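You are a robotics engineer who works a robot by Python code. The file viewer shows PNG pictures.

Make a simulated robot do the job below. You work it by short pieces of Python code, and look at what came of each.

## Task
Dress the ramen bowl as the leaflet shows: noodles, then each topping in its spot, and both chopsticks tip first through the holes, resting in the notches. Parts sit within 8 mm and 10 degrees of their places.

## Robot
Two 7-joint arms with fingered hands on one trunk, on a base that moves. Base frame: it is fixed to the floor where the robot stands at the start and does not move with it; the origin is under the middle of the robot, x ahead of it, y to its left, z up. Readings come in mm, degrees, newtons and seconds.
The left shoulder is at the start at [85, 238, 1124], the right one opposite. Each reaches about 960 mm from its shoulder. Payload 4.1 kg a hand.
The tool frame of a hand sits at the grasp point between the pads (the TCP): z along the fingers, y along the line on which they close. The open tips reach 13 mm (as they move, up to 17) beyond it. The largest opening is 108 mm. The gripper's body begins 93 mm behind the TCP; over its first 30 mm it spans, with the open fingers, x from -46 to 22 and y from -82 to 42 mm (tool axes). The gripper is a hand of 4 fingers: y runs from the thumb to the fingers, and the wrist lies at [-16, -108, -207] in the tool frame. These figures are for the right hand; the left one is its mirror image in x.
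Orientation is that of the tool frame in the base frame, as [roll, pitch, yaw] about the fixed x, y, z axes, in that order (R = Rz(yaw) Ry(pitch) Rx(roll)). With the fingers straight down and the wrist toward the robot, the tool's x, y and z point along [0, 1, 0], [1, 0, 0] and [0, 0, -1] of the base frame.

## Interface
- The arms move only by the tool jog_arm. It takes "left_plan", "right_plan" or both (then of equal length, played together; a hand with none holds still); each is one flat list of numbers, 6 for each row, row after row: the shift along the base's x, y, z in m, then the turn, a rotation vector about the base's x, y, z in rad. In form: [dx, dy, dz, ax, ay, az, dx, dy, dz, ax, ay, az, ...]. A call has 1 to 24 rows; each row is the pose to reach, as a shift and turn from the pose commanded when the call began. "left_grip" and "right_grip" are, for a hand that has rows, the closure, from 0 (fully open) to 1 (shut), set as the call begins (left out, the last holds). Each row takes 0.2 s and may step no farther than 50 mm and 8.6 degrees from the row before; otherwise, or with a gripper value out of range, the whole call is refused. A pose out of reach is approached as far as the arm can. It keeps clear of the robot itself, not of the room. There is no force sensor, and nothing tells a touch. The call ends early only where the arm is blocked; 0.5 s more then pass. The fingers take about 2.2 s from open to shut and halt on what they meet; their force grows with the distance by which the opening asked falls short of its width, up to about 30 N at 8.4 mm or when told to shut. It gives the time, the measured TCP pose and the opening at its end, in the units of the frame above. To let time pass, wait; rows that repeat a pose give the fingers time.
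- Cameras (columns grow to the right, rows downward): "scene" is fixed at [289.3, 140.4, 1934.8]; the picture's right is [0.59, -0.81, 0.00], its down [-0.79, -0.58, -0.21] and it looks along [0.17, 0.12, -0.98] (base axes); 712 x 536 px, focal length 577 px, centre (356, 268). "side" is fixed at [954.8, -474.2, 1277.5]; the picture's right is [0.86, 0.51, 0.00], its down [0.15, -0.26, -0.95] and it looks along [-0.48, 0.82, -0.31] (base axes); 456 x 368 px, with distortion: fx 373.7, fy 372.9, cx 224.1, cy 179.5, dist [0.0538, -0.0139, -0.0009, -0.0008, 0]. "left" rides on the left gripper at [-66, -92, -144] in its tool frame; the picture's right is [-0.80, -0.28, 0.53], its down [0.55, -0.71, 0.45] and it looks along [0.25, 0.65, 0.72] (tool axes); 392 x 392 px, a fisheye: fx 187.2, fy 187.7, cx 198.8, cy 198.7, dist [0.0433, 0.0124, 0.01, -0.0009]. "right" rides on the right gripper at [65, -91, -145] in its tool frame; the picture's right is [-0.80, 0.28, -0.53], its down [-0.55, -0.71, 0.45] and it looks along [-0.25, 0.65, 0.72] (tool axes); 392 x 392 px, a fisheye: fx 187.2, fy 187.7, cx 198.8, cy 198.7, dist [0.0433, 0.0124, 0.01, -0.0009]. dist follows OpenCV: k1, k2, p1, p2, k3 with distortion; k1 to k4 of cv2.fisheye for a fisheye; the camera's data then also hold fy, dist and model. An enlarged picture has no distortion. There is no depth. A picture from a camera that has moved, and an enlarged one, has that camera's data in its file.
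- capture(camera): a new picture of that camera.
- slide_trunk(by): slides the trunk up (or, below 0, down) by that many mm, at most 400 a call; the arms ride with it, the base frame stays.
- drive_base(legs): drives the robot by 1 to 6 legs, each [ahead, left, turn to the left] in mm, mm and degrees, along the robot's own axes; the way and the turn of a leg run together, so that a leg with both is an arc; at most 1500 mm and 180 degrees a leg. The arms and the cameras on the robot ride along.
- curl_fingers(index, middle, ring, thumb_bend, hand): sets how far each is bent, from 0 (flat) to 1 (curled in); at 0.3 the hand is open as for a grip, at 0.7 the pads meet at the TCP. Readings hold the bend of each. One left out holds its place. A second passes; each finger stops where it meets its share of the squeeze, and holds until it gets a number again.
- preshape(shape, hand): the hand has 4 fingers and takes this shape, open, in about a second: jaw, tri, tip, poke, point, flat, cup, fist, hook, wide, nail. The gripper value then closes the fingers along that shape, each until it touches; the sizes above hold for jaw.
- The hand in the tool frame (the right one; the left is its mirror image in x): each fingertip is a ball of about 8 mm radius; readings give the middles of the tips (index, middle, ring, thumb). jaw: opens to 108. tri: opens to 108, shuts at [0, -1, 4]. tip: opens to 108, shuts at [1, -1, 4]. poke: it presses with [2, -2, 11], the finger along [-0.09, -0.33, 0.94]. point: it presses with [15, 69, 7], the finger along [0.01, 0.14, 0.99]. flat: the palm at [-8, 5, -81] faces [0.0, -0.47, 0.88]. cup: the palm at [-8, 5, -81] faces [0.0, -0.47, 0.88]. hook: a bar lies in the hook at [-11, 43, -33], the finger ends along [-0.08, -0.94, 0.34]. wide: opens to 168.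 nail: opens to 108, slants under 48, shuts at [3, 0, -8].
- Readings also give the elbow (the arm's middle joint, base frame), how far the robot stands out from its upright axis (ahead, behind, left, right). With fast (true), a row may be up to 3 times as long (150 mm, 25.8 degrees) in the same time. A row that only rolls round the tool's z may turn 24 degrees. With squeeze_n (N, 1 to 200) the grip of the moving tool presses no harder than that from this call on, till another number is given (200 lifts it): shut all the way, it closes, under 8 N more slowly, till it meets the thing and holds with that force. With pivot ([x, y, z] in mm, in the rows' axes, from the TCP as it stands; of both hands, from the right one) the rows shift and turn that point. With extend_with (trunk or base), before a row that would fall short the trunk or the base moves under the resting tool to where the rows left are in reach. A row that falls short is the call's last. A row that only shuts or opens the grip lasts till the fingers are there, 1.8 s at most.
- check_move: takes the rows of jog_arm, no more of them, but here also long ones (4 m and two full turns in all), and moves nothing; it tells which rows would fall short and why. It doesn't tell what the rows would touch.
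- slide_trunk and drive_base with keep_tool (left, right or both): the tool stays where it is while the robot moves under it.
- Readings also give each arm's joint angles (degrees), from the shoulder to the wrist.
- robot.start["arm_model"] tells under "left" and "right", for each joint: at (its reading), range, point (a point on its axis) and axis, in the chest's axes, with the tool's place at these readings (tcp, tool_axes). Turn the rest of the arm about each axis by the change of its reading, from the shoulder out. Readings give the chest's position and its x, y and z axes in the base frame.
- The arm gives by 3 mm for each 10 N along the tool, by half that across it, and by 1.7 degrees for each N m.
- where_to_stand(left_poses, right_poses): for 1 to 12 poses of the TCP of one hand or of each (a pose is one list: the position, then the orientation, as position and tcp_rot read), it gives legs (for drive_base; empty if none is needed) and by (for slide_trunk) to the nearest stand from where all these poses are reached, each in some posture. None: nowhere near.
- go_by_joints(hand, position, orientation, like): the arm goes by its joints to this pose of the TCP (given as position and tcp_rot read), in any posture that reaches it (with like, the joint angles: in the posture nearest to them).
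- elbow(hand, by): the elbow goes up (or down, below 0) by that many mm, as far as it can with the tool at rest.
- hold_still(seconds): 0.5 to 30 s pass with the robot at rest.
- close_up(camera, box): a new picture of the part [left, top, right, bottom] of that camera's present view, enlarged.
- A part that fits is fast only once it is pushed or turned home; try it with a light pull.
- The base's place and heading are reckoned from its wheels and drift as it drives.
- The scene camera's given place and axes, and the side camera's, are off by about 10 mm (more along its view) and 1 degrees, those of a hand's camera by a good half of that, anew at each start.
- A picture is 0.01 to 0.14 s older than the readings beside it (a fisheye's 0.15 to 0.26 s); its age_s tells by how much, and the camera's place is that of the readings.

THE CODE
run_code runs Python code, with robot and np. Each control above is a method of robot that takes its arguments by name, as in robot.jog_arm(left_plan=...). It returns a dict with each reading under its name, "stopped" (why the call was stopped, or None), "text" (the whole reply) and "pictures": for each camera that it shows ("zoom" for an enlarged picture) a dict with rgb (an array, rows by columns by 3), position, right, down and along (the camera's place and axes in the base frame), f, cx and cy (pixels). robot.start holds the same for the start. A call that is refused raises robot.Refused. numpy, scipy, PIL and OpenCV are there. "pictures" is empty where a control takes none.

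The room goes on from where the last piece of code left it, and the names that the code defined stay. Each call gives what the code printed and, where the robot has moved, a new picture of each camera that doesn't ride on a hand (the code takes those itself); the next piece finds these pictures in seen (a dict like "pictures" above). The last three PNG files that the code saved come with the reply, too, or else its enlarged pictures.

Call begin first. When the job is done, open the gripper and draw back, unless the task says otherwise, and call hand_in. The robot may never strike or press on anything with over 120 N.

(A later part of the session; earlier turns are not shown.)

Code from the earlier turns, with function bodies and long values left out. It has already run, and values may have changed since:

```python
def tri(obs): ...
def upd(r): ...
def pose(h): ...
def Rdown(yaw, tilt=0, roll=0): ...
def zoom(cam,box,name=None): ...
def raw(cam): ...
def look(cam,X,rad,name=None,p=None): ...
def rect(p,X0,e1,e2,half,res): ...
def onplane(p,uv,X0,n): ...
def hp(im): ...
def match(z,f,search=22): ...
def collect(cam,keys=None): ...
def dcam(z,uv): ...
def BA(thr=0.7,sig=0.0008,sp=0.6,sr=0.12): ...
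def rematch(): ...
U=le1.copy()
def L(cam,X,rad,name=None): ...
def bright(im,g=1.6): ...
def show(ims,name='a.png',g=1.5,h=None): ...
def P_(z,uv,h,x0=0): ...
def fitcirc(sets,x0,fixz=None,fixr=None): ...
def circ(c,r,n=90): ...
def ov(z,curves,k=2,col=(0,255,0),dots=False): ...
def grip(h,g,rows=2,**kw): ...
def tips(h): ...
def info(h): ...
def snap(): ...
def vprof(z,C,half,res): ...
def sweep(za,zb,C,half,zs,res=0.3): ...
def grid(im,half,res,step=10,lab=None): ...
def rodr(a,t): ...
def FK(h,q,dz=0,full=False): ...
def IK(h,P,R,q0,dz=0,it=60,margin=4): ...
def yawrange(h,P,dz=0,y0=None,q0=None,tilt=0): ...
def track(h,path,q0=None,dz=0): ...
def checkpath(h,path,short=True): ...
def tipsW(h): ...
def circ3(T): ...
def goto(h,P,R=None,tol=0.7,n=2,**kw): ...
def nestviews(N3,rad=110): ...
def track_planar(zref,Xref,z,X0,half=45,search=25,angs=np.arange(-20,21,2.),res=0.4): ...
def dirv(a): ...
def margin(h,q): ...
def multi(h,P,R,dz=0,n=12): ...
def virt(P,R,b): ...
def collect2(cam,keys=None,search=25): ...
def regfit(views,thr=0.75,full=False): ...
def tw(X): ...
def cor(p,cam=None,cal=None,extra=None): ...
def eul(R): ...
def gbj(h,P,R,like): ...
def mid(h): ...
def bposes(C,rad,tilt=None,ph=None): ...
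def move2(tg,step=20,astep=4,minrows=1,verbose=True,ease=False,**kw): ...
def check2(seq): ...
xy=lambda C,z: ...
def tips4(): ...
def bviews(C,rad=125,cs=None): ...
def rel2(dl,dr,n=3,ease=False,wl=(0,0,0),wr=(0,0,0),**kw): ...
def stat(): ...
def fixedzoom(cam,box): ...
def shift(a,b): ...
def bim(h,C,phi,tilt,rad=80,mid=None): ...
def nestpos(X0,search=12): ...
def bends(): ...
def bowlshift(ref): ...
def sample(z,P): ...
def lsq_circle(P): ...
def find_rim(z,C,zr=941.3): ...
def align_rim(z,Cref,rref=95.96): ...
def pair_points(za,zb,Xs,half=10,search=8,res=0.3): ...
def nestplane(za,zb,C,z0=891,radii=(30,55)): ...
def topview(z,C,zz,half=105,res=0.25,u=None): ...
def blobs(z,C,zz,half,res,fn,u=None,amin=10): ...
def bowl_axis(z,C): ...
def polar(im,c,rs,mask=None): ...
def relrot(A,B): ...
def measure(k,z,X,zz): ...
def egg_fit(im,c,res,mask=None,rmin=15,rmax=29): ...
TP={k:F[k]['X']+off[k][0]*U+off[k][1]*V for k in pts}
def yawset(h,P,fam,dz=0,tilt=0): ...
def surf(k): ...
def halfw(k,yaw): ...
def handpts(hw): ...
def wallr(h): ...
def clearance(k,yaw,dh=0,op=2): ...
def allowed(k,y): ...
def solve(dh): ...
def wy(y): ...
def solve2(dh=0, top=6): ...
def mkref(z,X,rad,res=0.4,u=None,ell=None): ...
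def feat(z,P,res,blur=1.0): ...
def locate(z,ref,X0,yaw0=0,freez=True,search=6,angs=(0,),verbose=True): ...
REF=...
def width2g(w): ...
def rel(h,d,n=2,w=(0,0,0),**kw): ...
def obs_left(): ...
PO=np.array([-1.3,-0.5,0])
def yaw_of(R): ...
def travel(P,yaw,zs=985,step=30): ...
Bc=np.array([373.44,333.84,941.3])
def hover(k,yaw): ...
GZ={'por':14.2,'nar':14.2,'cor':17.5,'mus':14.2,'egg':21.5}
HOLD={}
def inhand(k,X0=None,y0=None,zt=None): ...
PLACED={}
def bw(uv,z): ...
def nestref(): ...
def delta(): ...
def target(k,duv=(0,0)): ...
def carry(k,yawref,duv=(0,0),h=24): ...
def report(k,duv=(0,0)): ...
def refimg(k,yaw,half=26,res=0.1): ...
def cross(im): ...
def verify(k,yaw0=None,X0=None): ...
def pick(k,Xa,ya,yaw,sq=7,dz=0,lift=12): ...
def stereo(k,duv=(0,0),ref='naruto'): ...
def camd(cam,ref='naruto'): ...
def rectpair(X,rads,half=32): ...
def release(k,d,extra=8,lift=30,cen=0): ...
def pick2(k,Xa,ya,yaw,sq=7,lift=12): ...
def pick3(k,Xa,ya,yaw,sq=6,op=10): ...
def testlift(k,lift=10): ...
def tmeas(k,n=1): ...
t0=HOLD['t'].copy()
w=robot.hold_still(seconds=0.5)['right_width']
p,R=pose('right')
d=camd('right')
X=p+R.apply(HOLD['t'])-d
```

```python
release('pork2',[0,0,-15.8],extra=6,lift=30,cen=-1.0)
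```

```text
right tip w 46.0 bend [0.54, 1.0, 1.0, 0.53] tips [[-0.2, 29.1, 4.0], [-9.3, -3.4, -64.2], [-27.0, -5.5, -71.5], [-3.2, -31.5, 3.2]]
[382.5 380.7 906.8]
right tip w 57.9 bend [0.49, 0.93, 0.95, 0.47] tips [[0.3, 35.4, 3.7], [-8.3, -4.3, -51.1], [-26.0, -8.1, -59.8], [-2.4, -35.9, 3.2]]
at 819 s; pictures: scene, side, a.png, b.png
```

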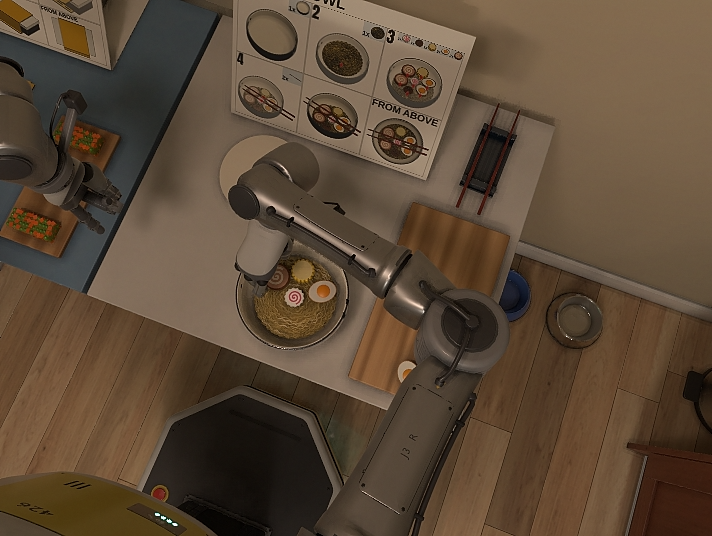

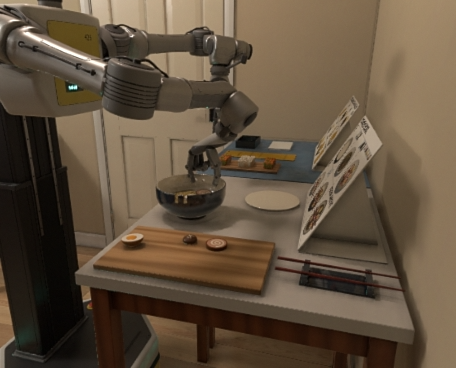

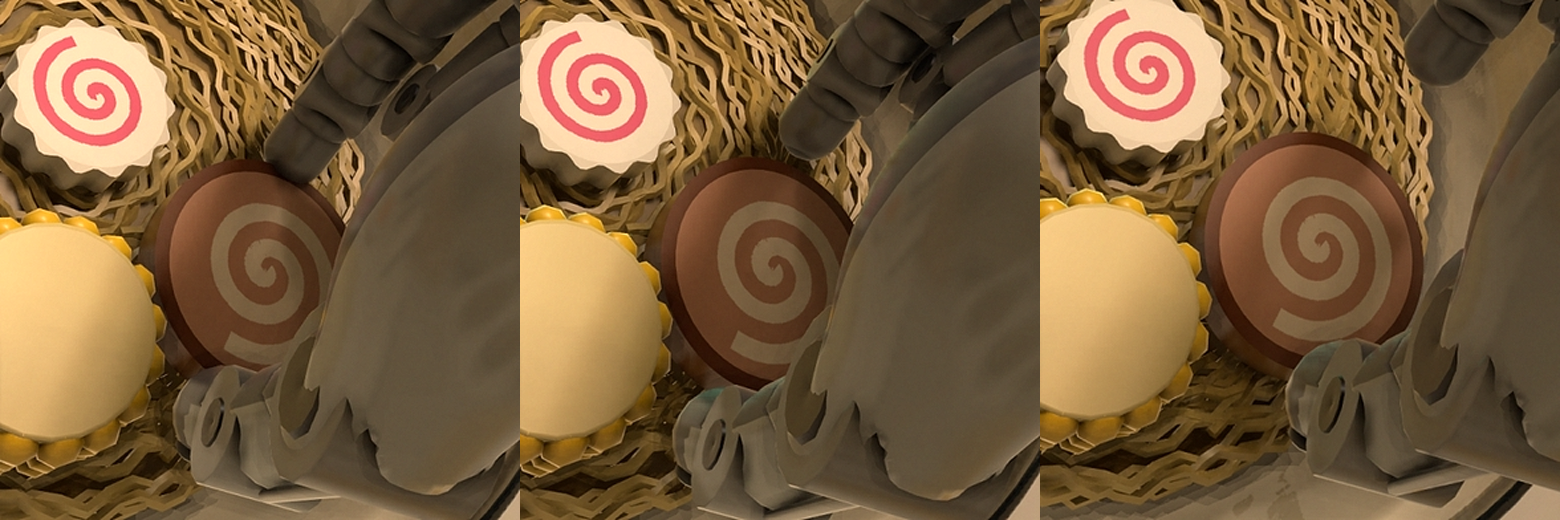

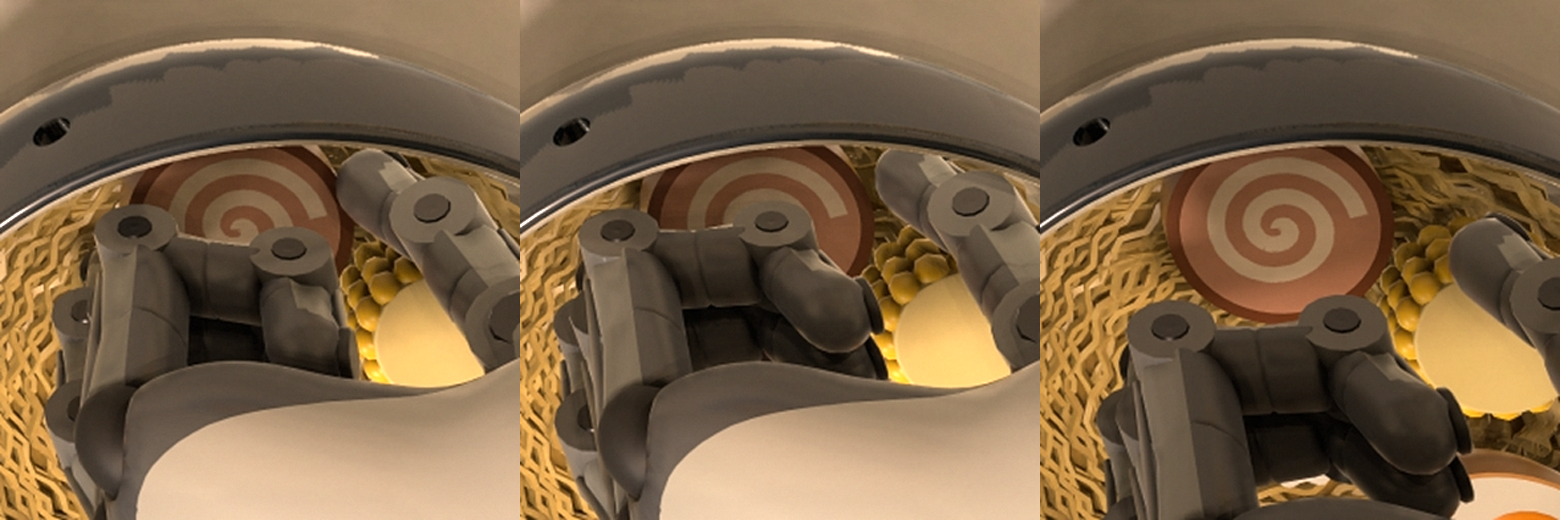

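```python
z,Xa,ya,s=hover('pork1',-57)
X,y,s2,zz=verify('pork2')
if s2>0.8: PLACED['pork2']=(X,y)
verify('corn'); verify('egg1'); verify('naruto')
zb=L('scene',xy(Bc,915),110)
show([z,zb],'a.png',h=700)
```

```text
right at [553.2 179.1 910.9] err [ 0.11  0.84 -0.01] rot err [-0.05  0.08  0.2 ] w 64.5 J [61.4, 45.6, -84.2, 107.6, 48.3, -104.8, 148.9]
  locate right [551.59 179.93 872.82] d [-0.13  1.96 -0.09] yaw 0.2 ncc 0.98
right tip w 64.5 bend [0.46, 0.93, 0.95, 0.46] tips [[0.2, 40.4, 3.7], [-8.3, -4.3, -51.1], [-26.0, -8.1, -59.8], [-4.6, -40.8, 2.8]]
  locate scene [383.91 382.99 900.7 ] d [-0.36  1.77  0.  ] yaw 75.8 ncc 0.99
   pork2 err u -1.8 v 0.2 turn err -0.3
  locate scene [420.28 349.2  908.6 ] d [0.25 1.06 0.  ] yaw 2.3 ncc 0.97
   corn err u -0.9 v 0.6 turn err -1.8
  locate scene [408.05 296.63 910.4 ] d [-0.93 -3.84  0.  ] yaw -17.3 ncc 0.44
   egg1 err u 3.3 v -2.1 turn err -5.3
  locate scene [372.57 333.25 900.4 ] d [-0.87 -0.59  0.  ] yaw -39.3 ncc 1.00
   naruto err u 0.3 v -1.0 turn err 0.6
at 834 s; pictures: scene, side, a.png
```

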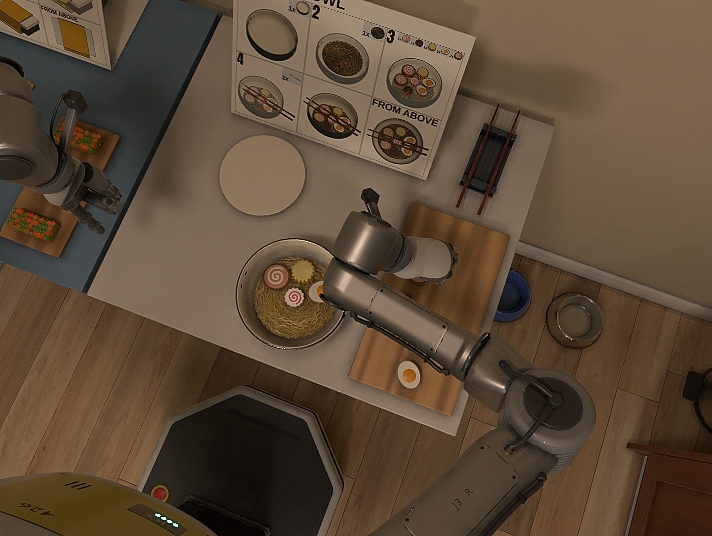

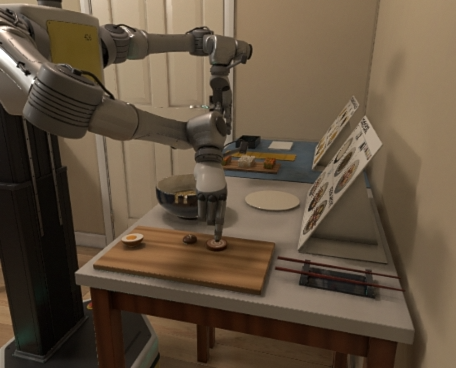

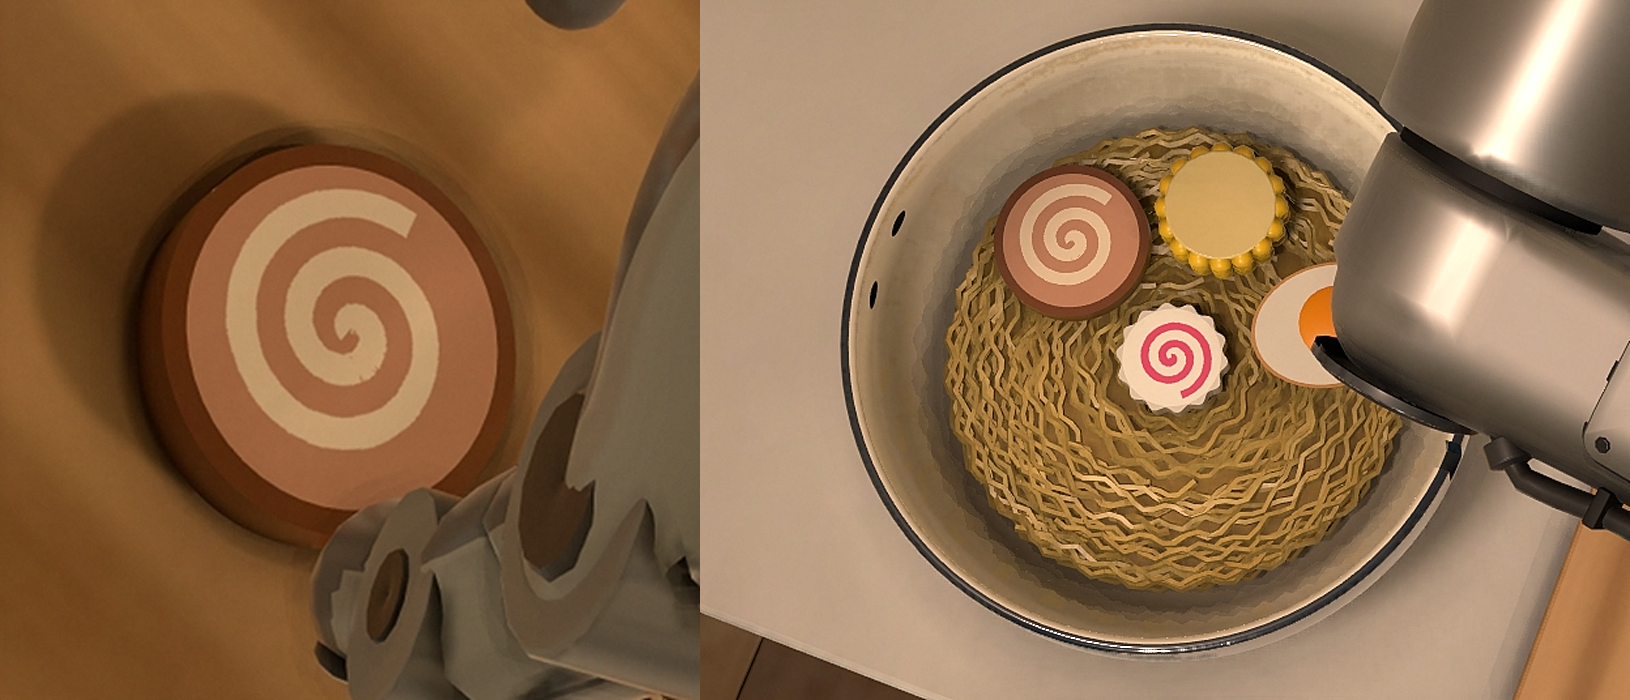

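```python
GZ['por']=14.3
pick3('pork1',Xa,ya,-57); tmeas('pork1');
```

```text
right at [553.2 178.6 910.9] err [ 0.25 -1.62  0.  ] rot err [0.  0.  0.2] w 62.3 J [61.4, 45.6, -84.2, 107.7, 48.3, -104.9, 149.0]
right at [554.7 181.6 891.8] err [ 1.75  1.38 -0.02] rot err [ 0.03  0.14 -0.3 ] w 62.3 J [60.1, 44.0, -84.9, 105.0, 46.9, -103.7, 149.1]
  locate right [551.48 180.2  871.53] d [-0.11  0.26 -1.29] yaw 0.3 ncc 0.98
  down [ -1.36  -0.92 -15.27]
right tip w 62.1 bend [0.47, 0.93, 0.95, 0.45] tips [[-0.1, 38.0, 4.8], [-9.4, -4.1, -49.7], [-27.1, -8.5, -58.9], [-4.0, -37.9, 3.5]]
  locate right [552.58 180.33 872.02] d [1.1  0.13 0.49] yaw 0.3 ncc 0.92
  t [1.7  0.1  5.08]
right tip w 47.0 bend [0.53, 1.0, 1.0, 0.52] tips [[-0.6, 29.3, 3.6], [-9.1, -3.9, -60.7], [-26.9, -5.8, -68.9], [-2.5, -30.4, 3.1]]
  in hand t [ 0.84 -0.77  5.  ] y 58.2 ncc 0.88
  t [ 0.87 -0.75  5.02] ncc 0.88 tcp [553.2 179.2 877.2]
at 840 s; pictures: scene, side, a.png, b.png
```

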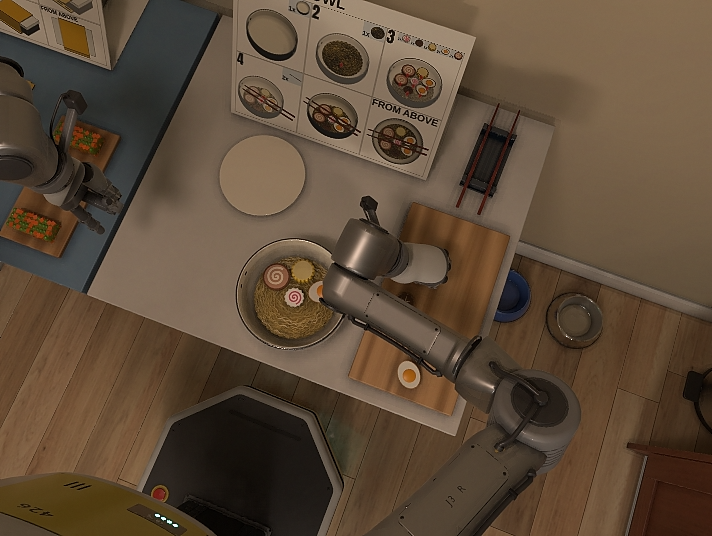

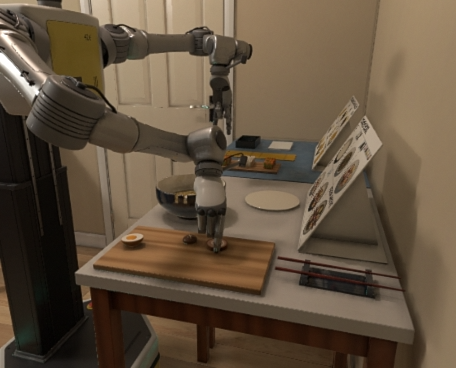

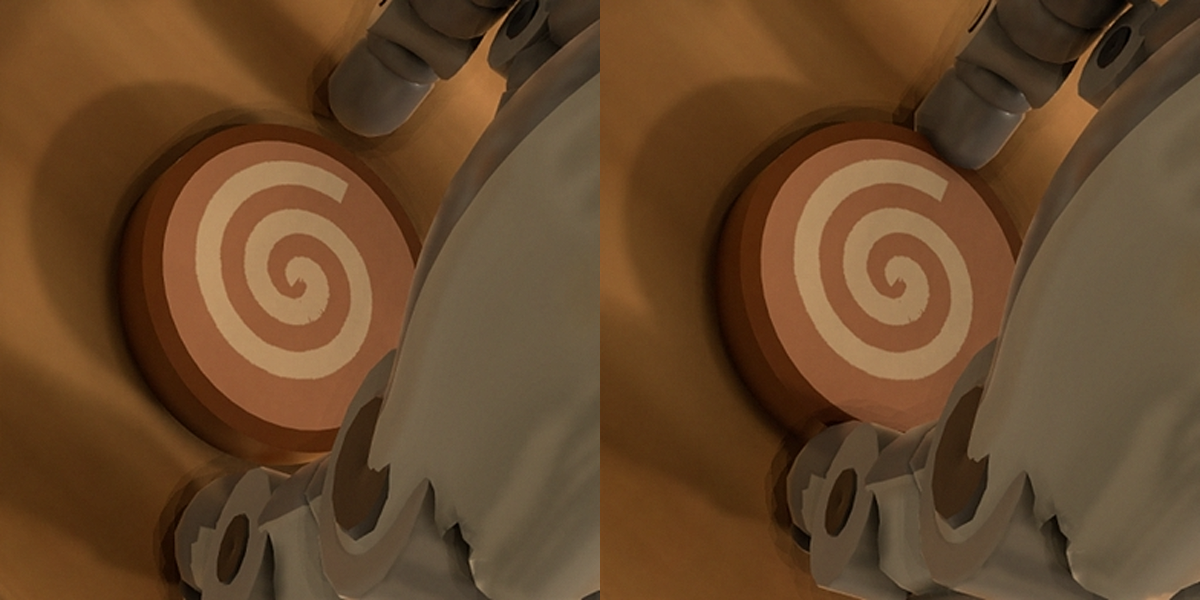

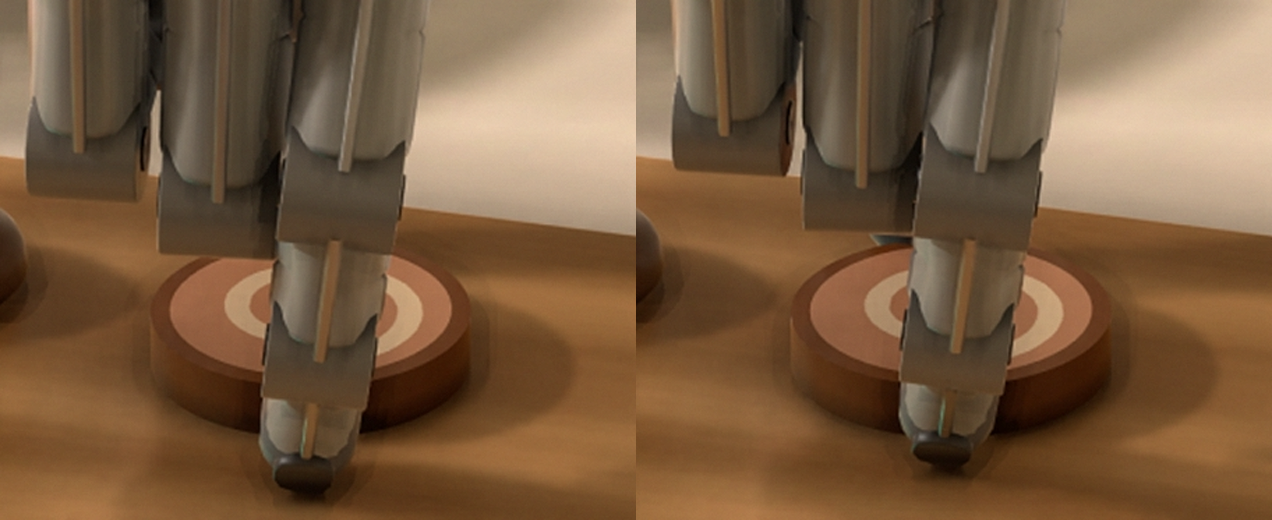

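```python
testlift('pork1',14); upd(robot.hold_still(seconds=2)); info('right'); inhand('pork1');
```

```text
right tip w 47.1 bend [0.53, 1.0, 1.0, 0.53] tips [[-0.6, 29.3, 3.6], [-8.8, -2.7, -63.3], [-27.6, -4.9, -71.9], [-2.5, -30.4, 3.1]]
  in hand t [ 2.14 -1.52  4.99] y 59.3 ncc 0.88
right tip w 46.5 bend [0.53, 1.0, 1.0, 0.53] tips [[-0.6, 29.3, 3.6], [-9.5, -2.1, -63.5], [-27.6, -4.9, -71.9], [-2.5, -30.4, 3.1]]
  in hand t [ 2.02 -1.51  4.99] y 59.3 ncc 0.88
at 844 s; pictures: scene, side, a.png
```

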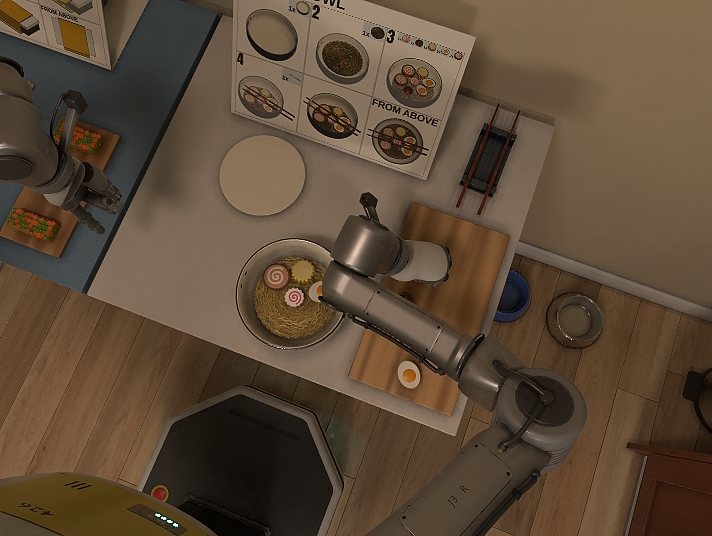

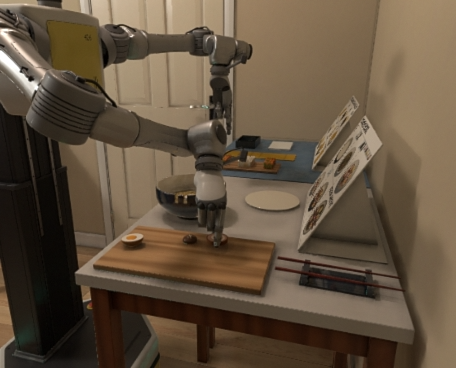

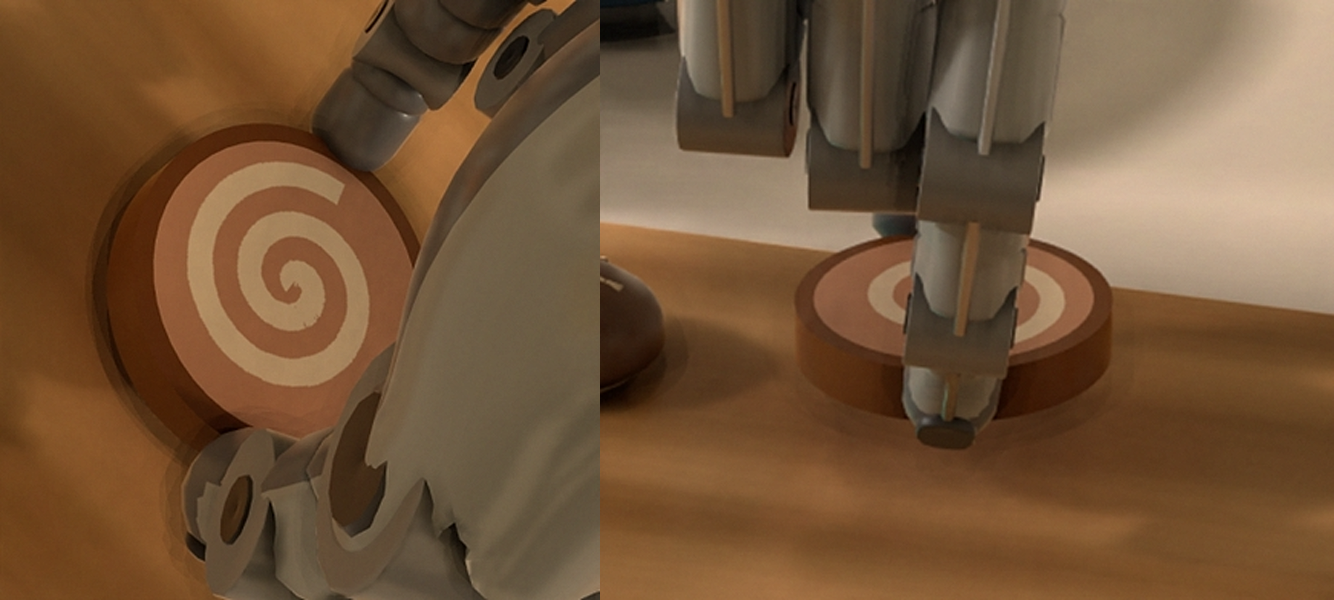

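```python
e,ey=carry('pork1',69,duv=(-1.2,0),h=20); info('right')
```

```text
yaw 66.75432643846628 bowl yaw 137.57443647131583
right at [335.7 365.3 928.8] err [-0.27  0.71  1.61] rot err [-0.32  0.03 -0.05] w 45.0 J [71.7, 45.1, -108.4, 130.7, 13.3, -50.7, 79.5]
  in hand t [ 1.39 -2.18  5.  ] y 56.6 ncc 0.88
  nest d [-0.22 -0.03  0.7 ] ncc 0.23
   naruto d [ 12.43   1.29 -13.78] ncc 0.14
   egg1 d [-0.66  0.3   2.09] ncc 0.95
   corn d [-1.41 -4.83 -0.3 ] ncc 0.06
   pork2 d [-0.28 -0.92  6.98] ncc 0.11
  to go [ -0.48   0.31 -21.81] turn 2.8 tcp [335.7 365.3 928.9]
right tip w 46.4 bend [0.53, 1.0, 1.0, 0.52] tips [[-0.6, 29.3, 3.6], [-8.9, -1.8, -64.2], [-27.6, -4.9, -71.9], [-3.6, -30.8, 3.6]]
at 854 s; pictures: scene, side, a.png
```

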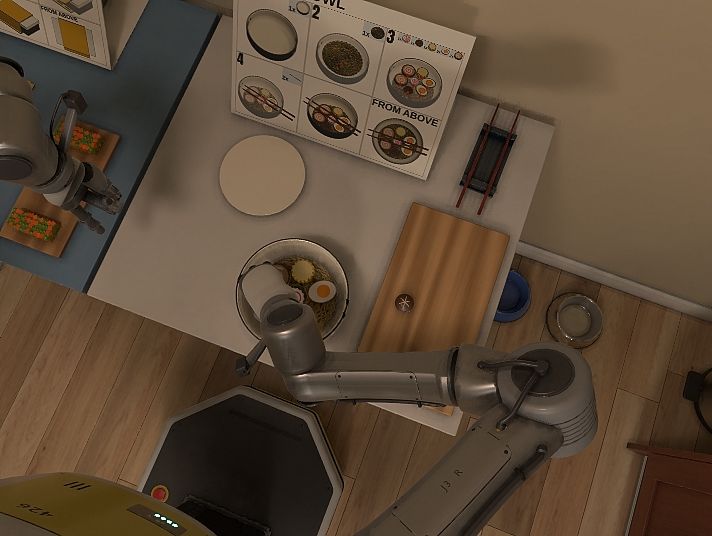

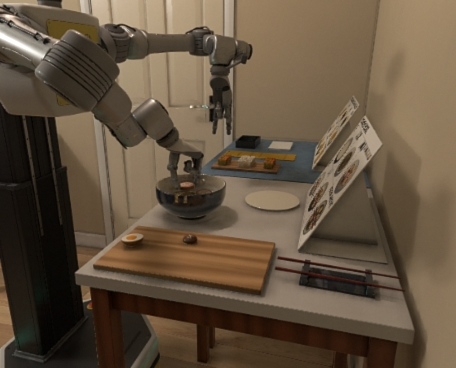

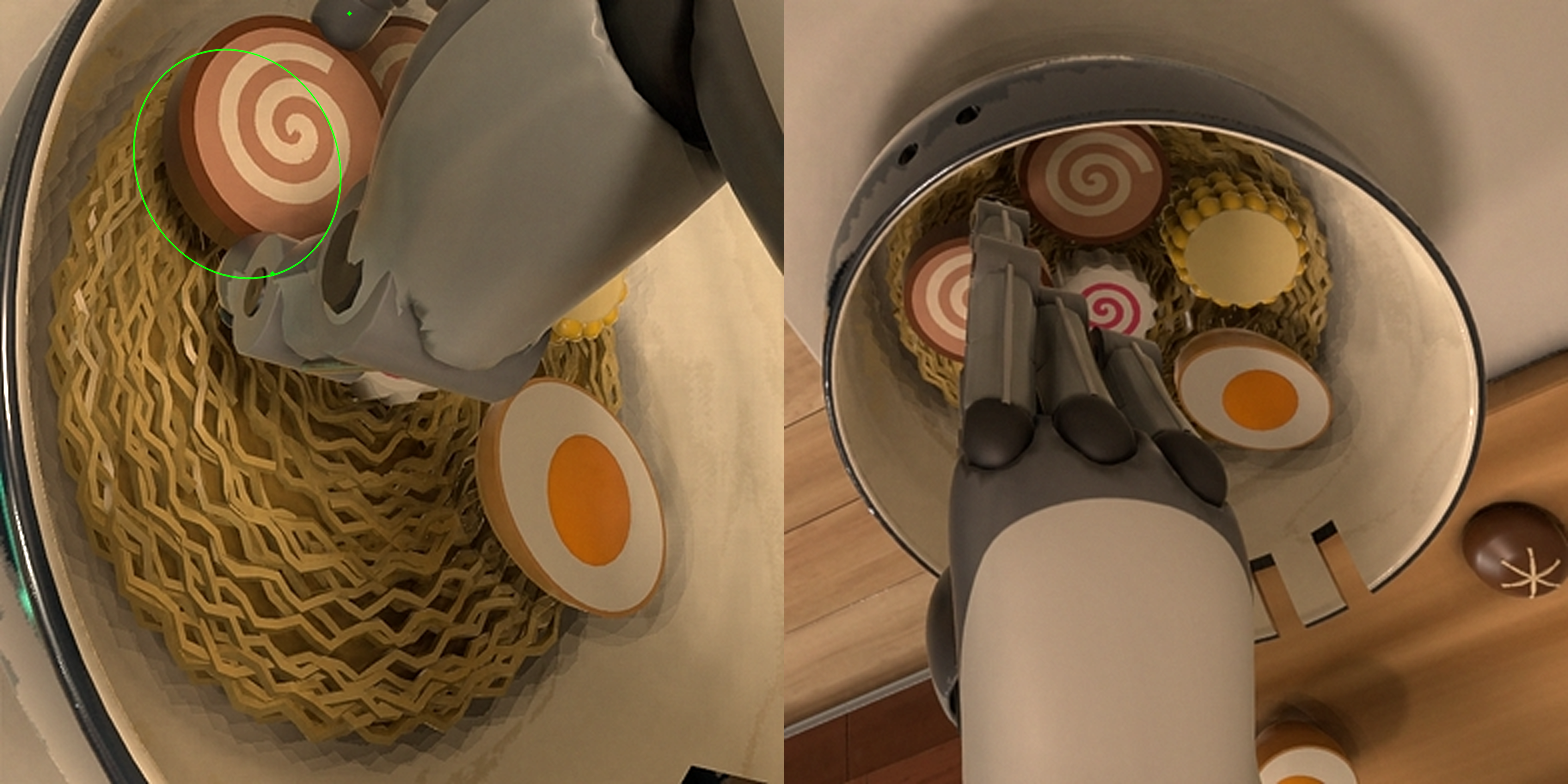

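```python
rel('right',[-0.5,0.3,-12],n=4,w=(0,0,np.radians(2))); upd(robot.hold_still(seconds=0.5))
inhand('pork1'); p,R=pose('right'); d=camd('right','egg1')-[0,0,0.8]; X=p+R.apply(HOLD['t'])-d; e=target('pork1',(-1.2,0))-X; print(X,'to go',e,p)
z=L('right',X,60); zl=L('left',X,60); show([z,zl],'a.png',h=700)
```

```text
in hand t [ 0.33 -1.94  5.  ] y 57.0 ncc 0.88
   right ref d [-0.17  0.    1.57] ncc 0.93
[334.97 363.8  909.63] to go [-1.46  0.2  -8.93] [335.8 365.5 915.4]
at 856 s; pictures: scene, side, a.png
```

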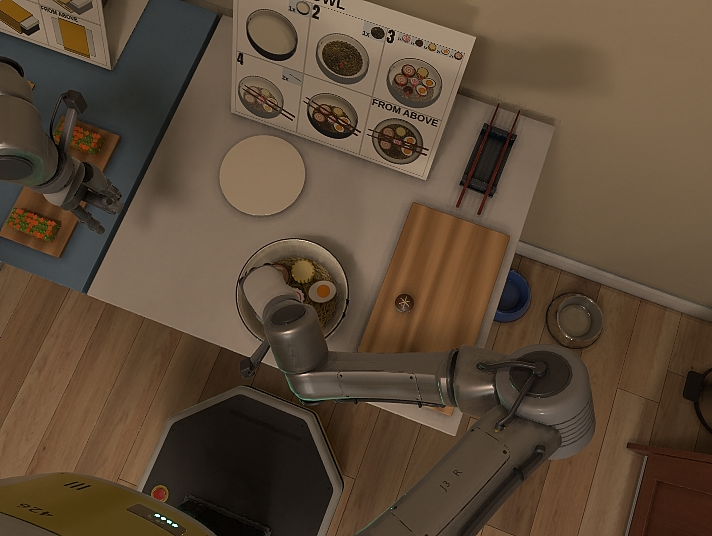

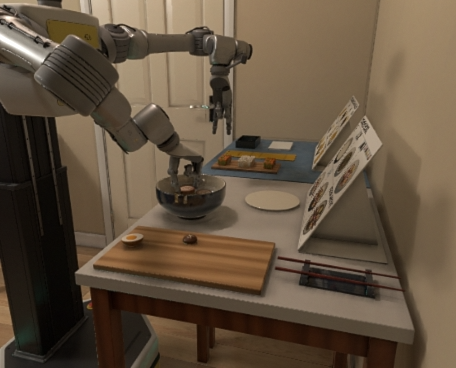

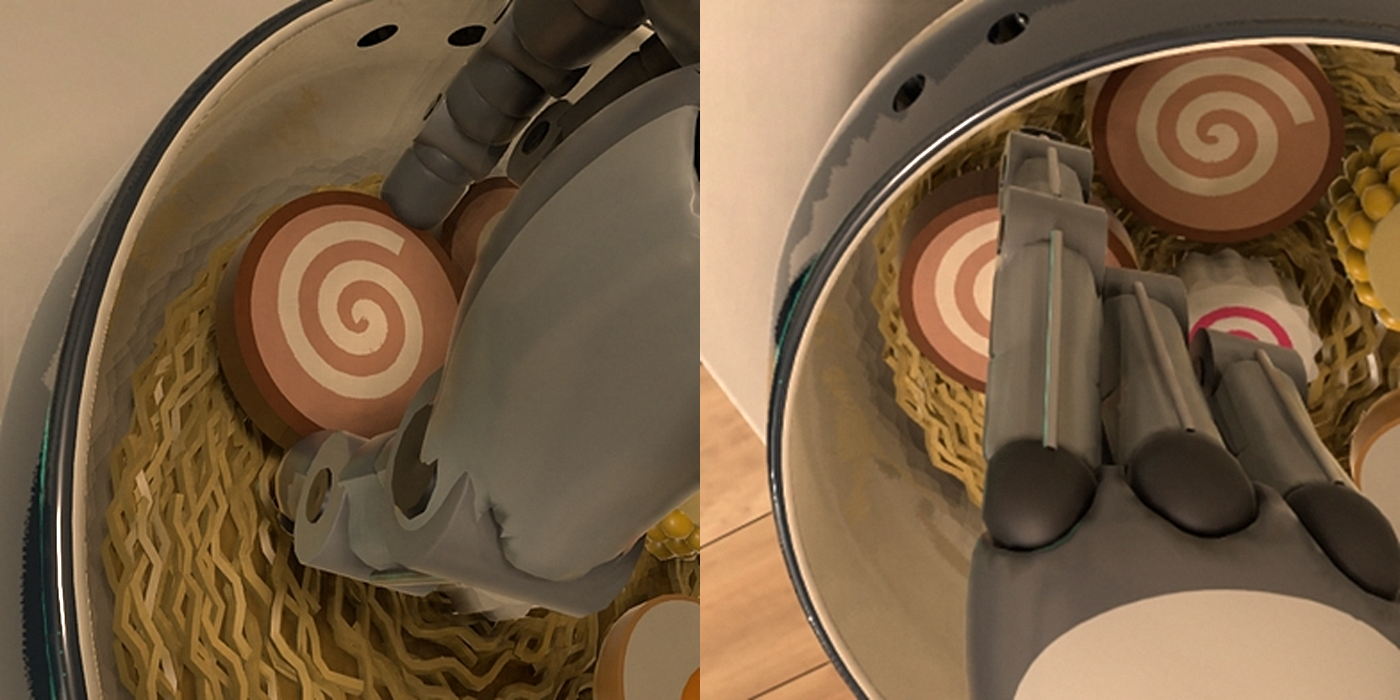

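```python
release('pork1',[-1.0,0.2,-9.0],extra=6,lift=30,cen=-0.7)
z,Xa,ya,s=hover('mush',135)
X,y,s2,zz=verify('pork1')
if s2>0.8: PLACED['pork1']=(X,y)
for k in ['pork2','corn','egg1','naruto']: verify(k)
zb=L('scene',xy(Bc,915),110)
show([z,zb],'c.png',h=700)
```

```text
right tip w 46.3 bend [0.53, 1.0, 1.0, 0.52] tips [[-0.6, 29.3, 3.6], [-8.9, -1.8, -64.2], [-27.6, -4.9, -71.9], [-3.1, -30.6, 2.8]]
[335.4 366.  906.8]
right tip w 56.9 bend [0.5, 1.0, 1.0, 0.48] tips [[-0.6, 35.4, 4.1], [-8.9, -1.8, -64.2], [-27.6, -4.9, -71.9], [-2.6, -35.6, 3.5]]
right at [483.4 166.1 912.1] err [-0.15  0.4   1.19] rot err [ 0.35 -0.07  0.  ] w 49.7 J [82.7, 56.6, -125.8, 83.7, -20.9, 49.7, 53.1]
  locate right [479.5  204.64 815.18] d [ -5.33  38.37 -63.73] yaw -0.1 ncc 0.79
right tip w 49.7 bend [0.52, 0.93, 0.95, 0.53] tips [[-0.4, 32.3, 3.7], [-9.2, -3.8, -51.4], [-26.8, -7.8, -60.0], [-3.1, -33.0, 3.1]]
  locate scene [334.17 364.62 900.7 ] d [0.26 1.75 0.  ] yaw 125.8 ncc 0.99
   pork1 err u -1.6 v 0.8 turn err -0.3
  locate scene [383.87 382.95 900.7 ] d [-0.4   1.72  0.  ] yaw 75.8 ncc 0.99
   pork2 err u -1.8 v 0.2 turn err -0.3
  locate scene [420.3  349.21 908.6 ] d [0.27 1.07 0.  ] yaw 2.5 ncc 0.97
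   corn err u -0.9 v 0.6 turn err -1.6
  locate scene [409.13 297.06 910.4 ] d [ 0.15 -3.4   0.  ] yaw -10.5 ncc 0.97
   egg1 err u 3.3 v -1.0 turn err 1.5
  locate scene [372.61 333.2  900.4 ] d [-0.83 -0.64  0.  ] yaw -39.2 ncc 1.00
   naruto err u 0.3 v -1.0 turn err 0.7
at 871 s; pictures: scene, side, a.png, b.png, c.png
```

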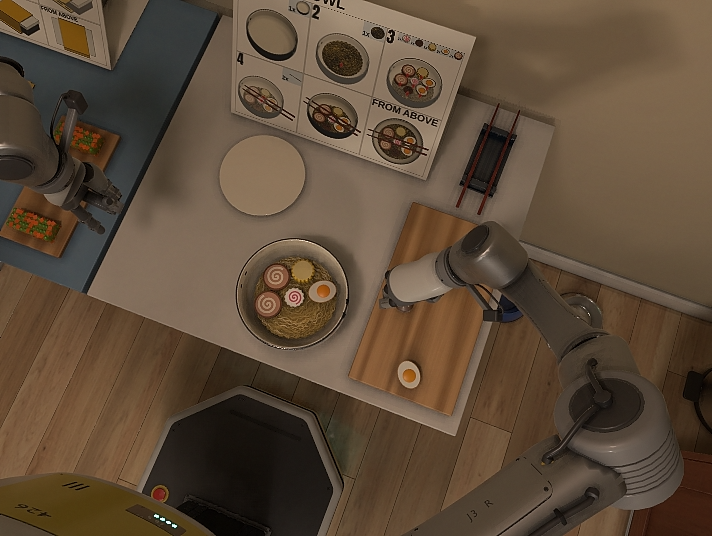

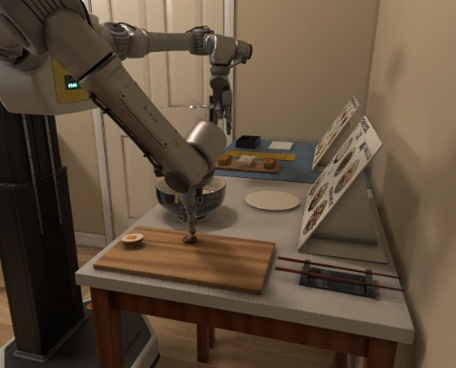

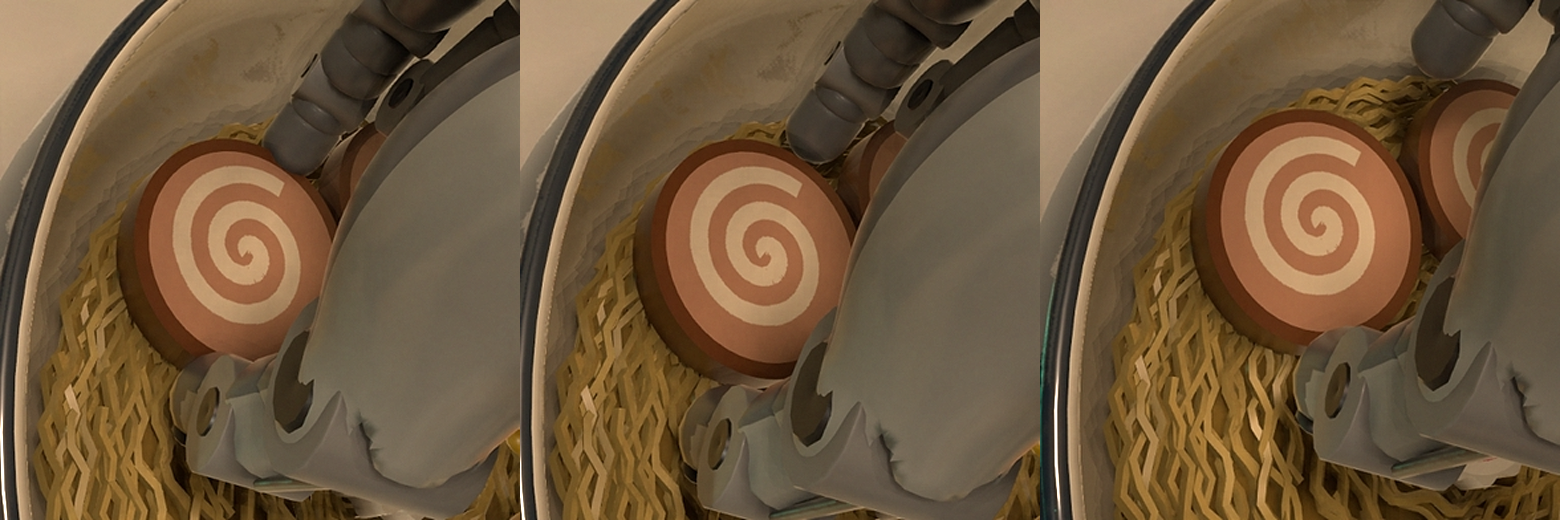

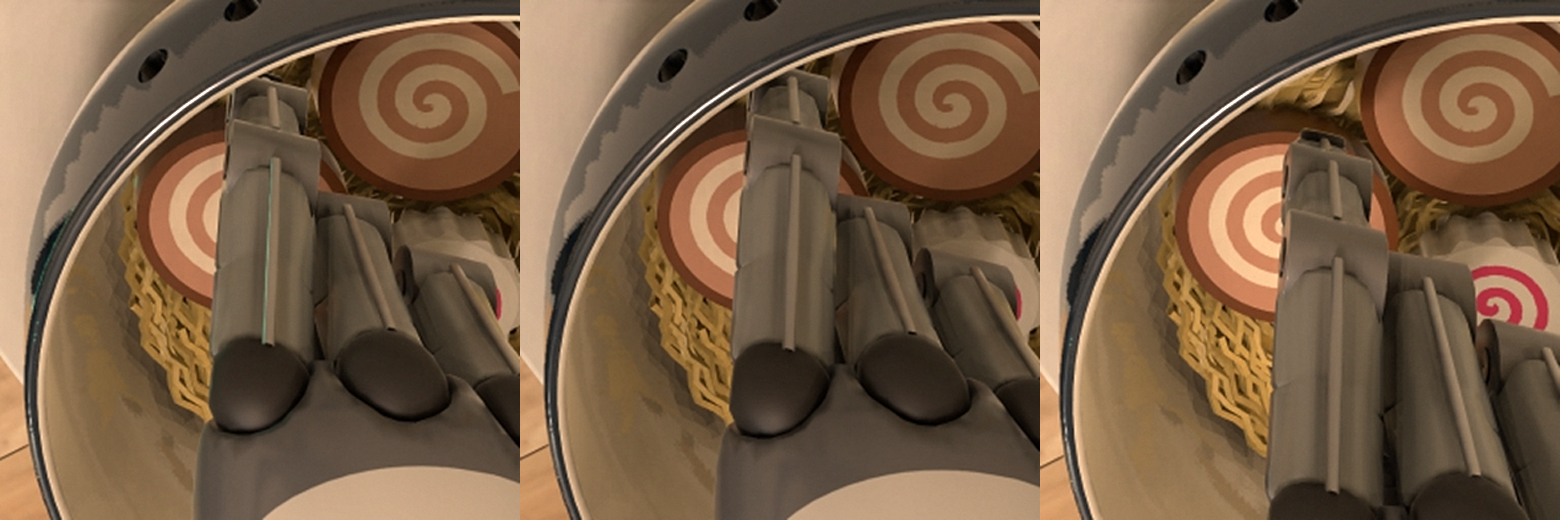

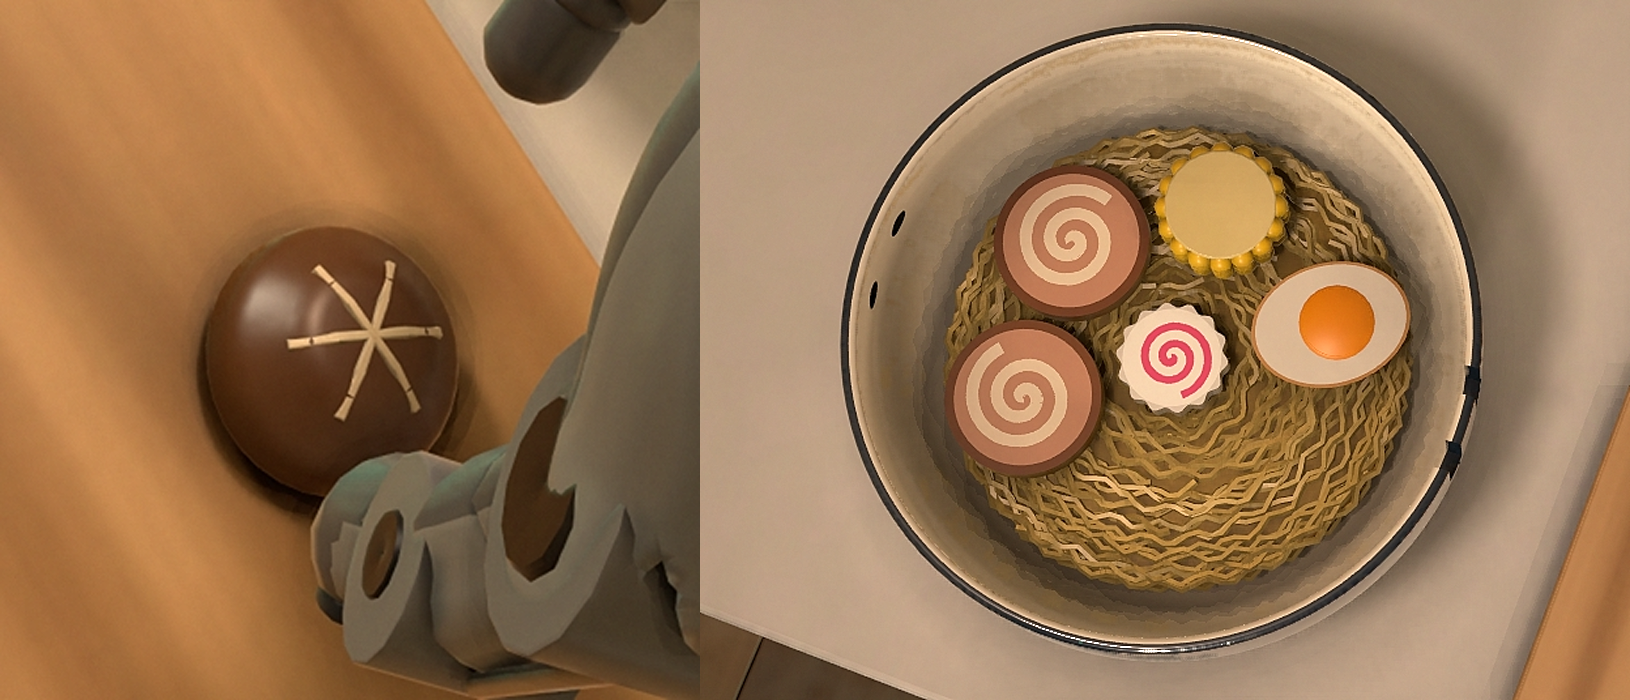

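```python
Xa,ya,s=locate(z,REF['mush'],TP['mush']+[0,0,1],yaw0=0,freez=False)
s0=L('side',TP['mush']-[0,0,6],30)
show([ov(z,[circ(xy(Xa,868),17.5),[Xa]]),s0],'a.png',h=600)
p,R=pose('right'); T=target('mush')
print(checkpath('right',[(xy(p,985),R),(xy(T,985),Rdown(139)),(xy(T,906),Rdown(139))]))
```

```text
locate right [486.33 165.44 879.91] d [ 1.5  -0.83  0.  ] yaw -0.1 ncc 0.72
every row is in reach
at 871 s; pictures: scene, side, a.png
```

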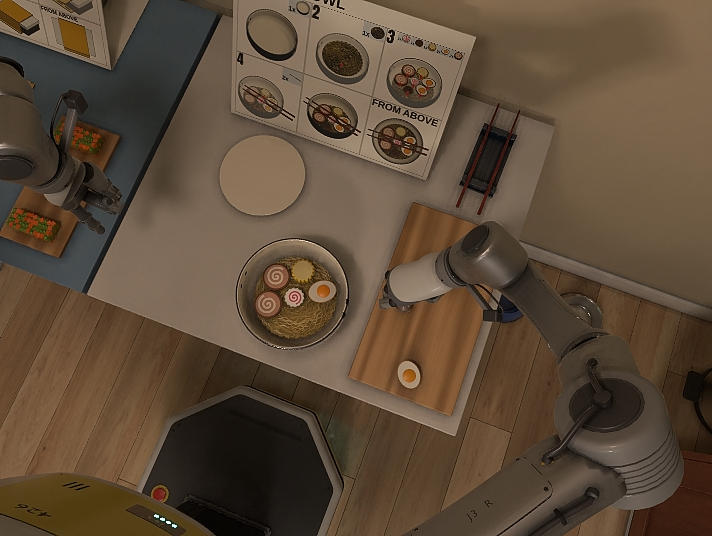

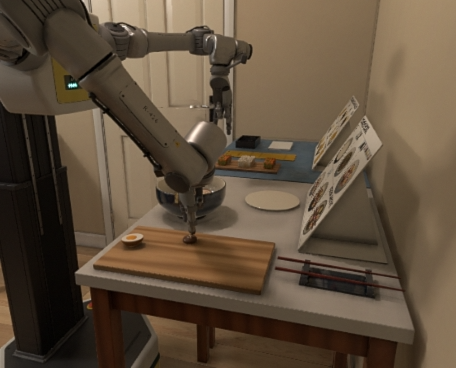

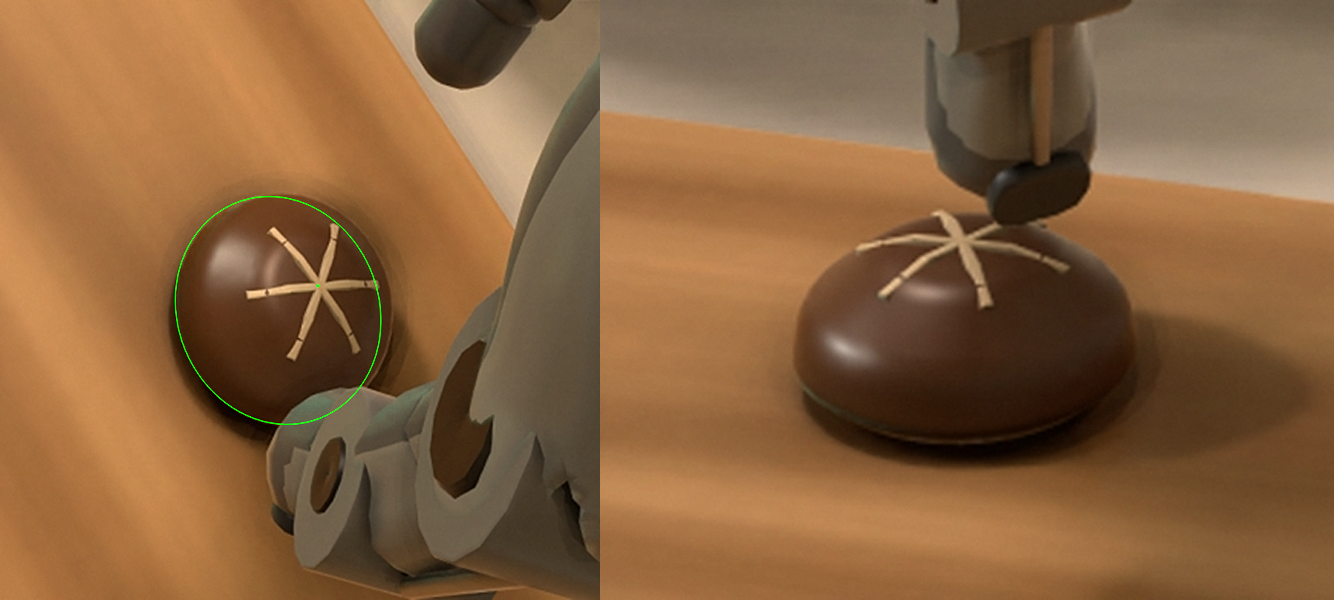

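```python
k='mush'; yaw=135; R=Rdown(yaw); P=Xa-R.apply(PO); P[2]=878.5
grip('right',width2g(46),rows=2,squeeze_n=200)
goto('right',P+[0,0,14],R,step=10,n=0); upd(robot.hold_still(seconds=0.5))
z0=L('right',Xa,42); X0,y0,s0=locate(z0,REF[k],Xa,yaw0=ya,search=3,freez=False); p,Rn=pose('right')
d=X0-R.apply(PO)-p; d[2]=878.3-p[2]; print(d)
rel('right',d,n=4); upd(robot.hold_still(seconds=0.5)); info('right')
z0=L('right',Xa,42); X0,y0,s0=locate(z0,REF[k],X0,yaw0=ya,search=3,freez=False); p,Rn=pose('right'); print('  t',Rn.inv().apply(X0-p),p)
s0=L('side',TP['mush']-[0,0,4],35)
grip('right',width2g(25),rows=3,squeeze_n=5); upd(robot.hold_still(seconds=1)); info('right')
s1=L('side',TP['mush']-[0,0,4],35); HOLD['t']=np.array([0,0,-1.3]); z1=inhand(k,X0,y0)
show([z0,z1],'a.png',h=600); show([s0,s1],'b.png',h=520)
```

```text
right at [483.9 164.8 891.7] err [-1.16 -0.08 -0.8 ] rot err [ 0.07 -0.07  0.1 ] w 47.2 J [80.4, 55.2, -125.5, 81.6, -20.6, 49.3, 51.8]
  locate right [487.29 164.31 879.91] d [ 0.96 -1.13  0.  ] yaw -0.5 ncc 0.30
[  2.12  -1.16 -13.7 ]
right tip w 47.2 bend [0.53, 0.93, 0.95, 0.53] tips [[-0.4, 30.9, 4.4], [-9.2, -3.8, -51.4], [-26.8, -7.8, -60.0], [-2.5, -31.1, 3.0]]
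  locate right [486.74 166.38 879.91] d [-0.56  2.08  0.  ] yaw -0.3 ncc 0.56
  t [-0.87  3.07 -0.72] [488.3 163.6 879.2]
right tip w 29.9 bend [0.6, 1.0, 1.0, 0.6] tips [[0.1, 20.8, 3.6], [-9.4, -2.6, -60.7], [-26.7, -6.3, -69.2], [-1.1, -22.5, 3.1]]
  in hand t [-3.71  2.11 -1.3 ] y -150.0 ncc -0.34
at 878 s; pictures: scene, side, a.png, b.png
```

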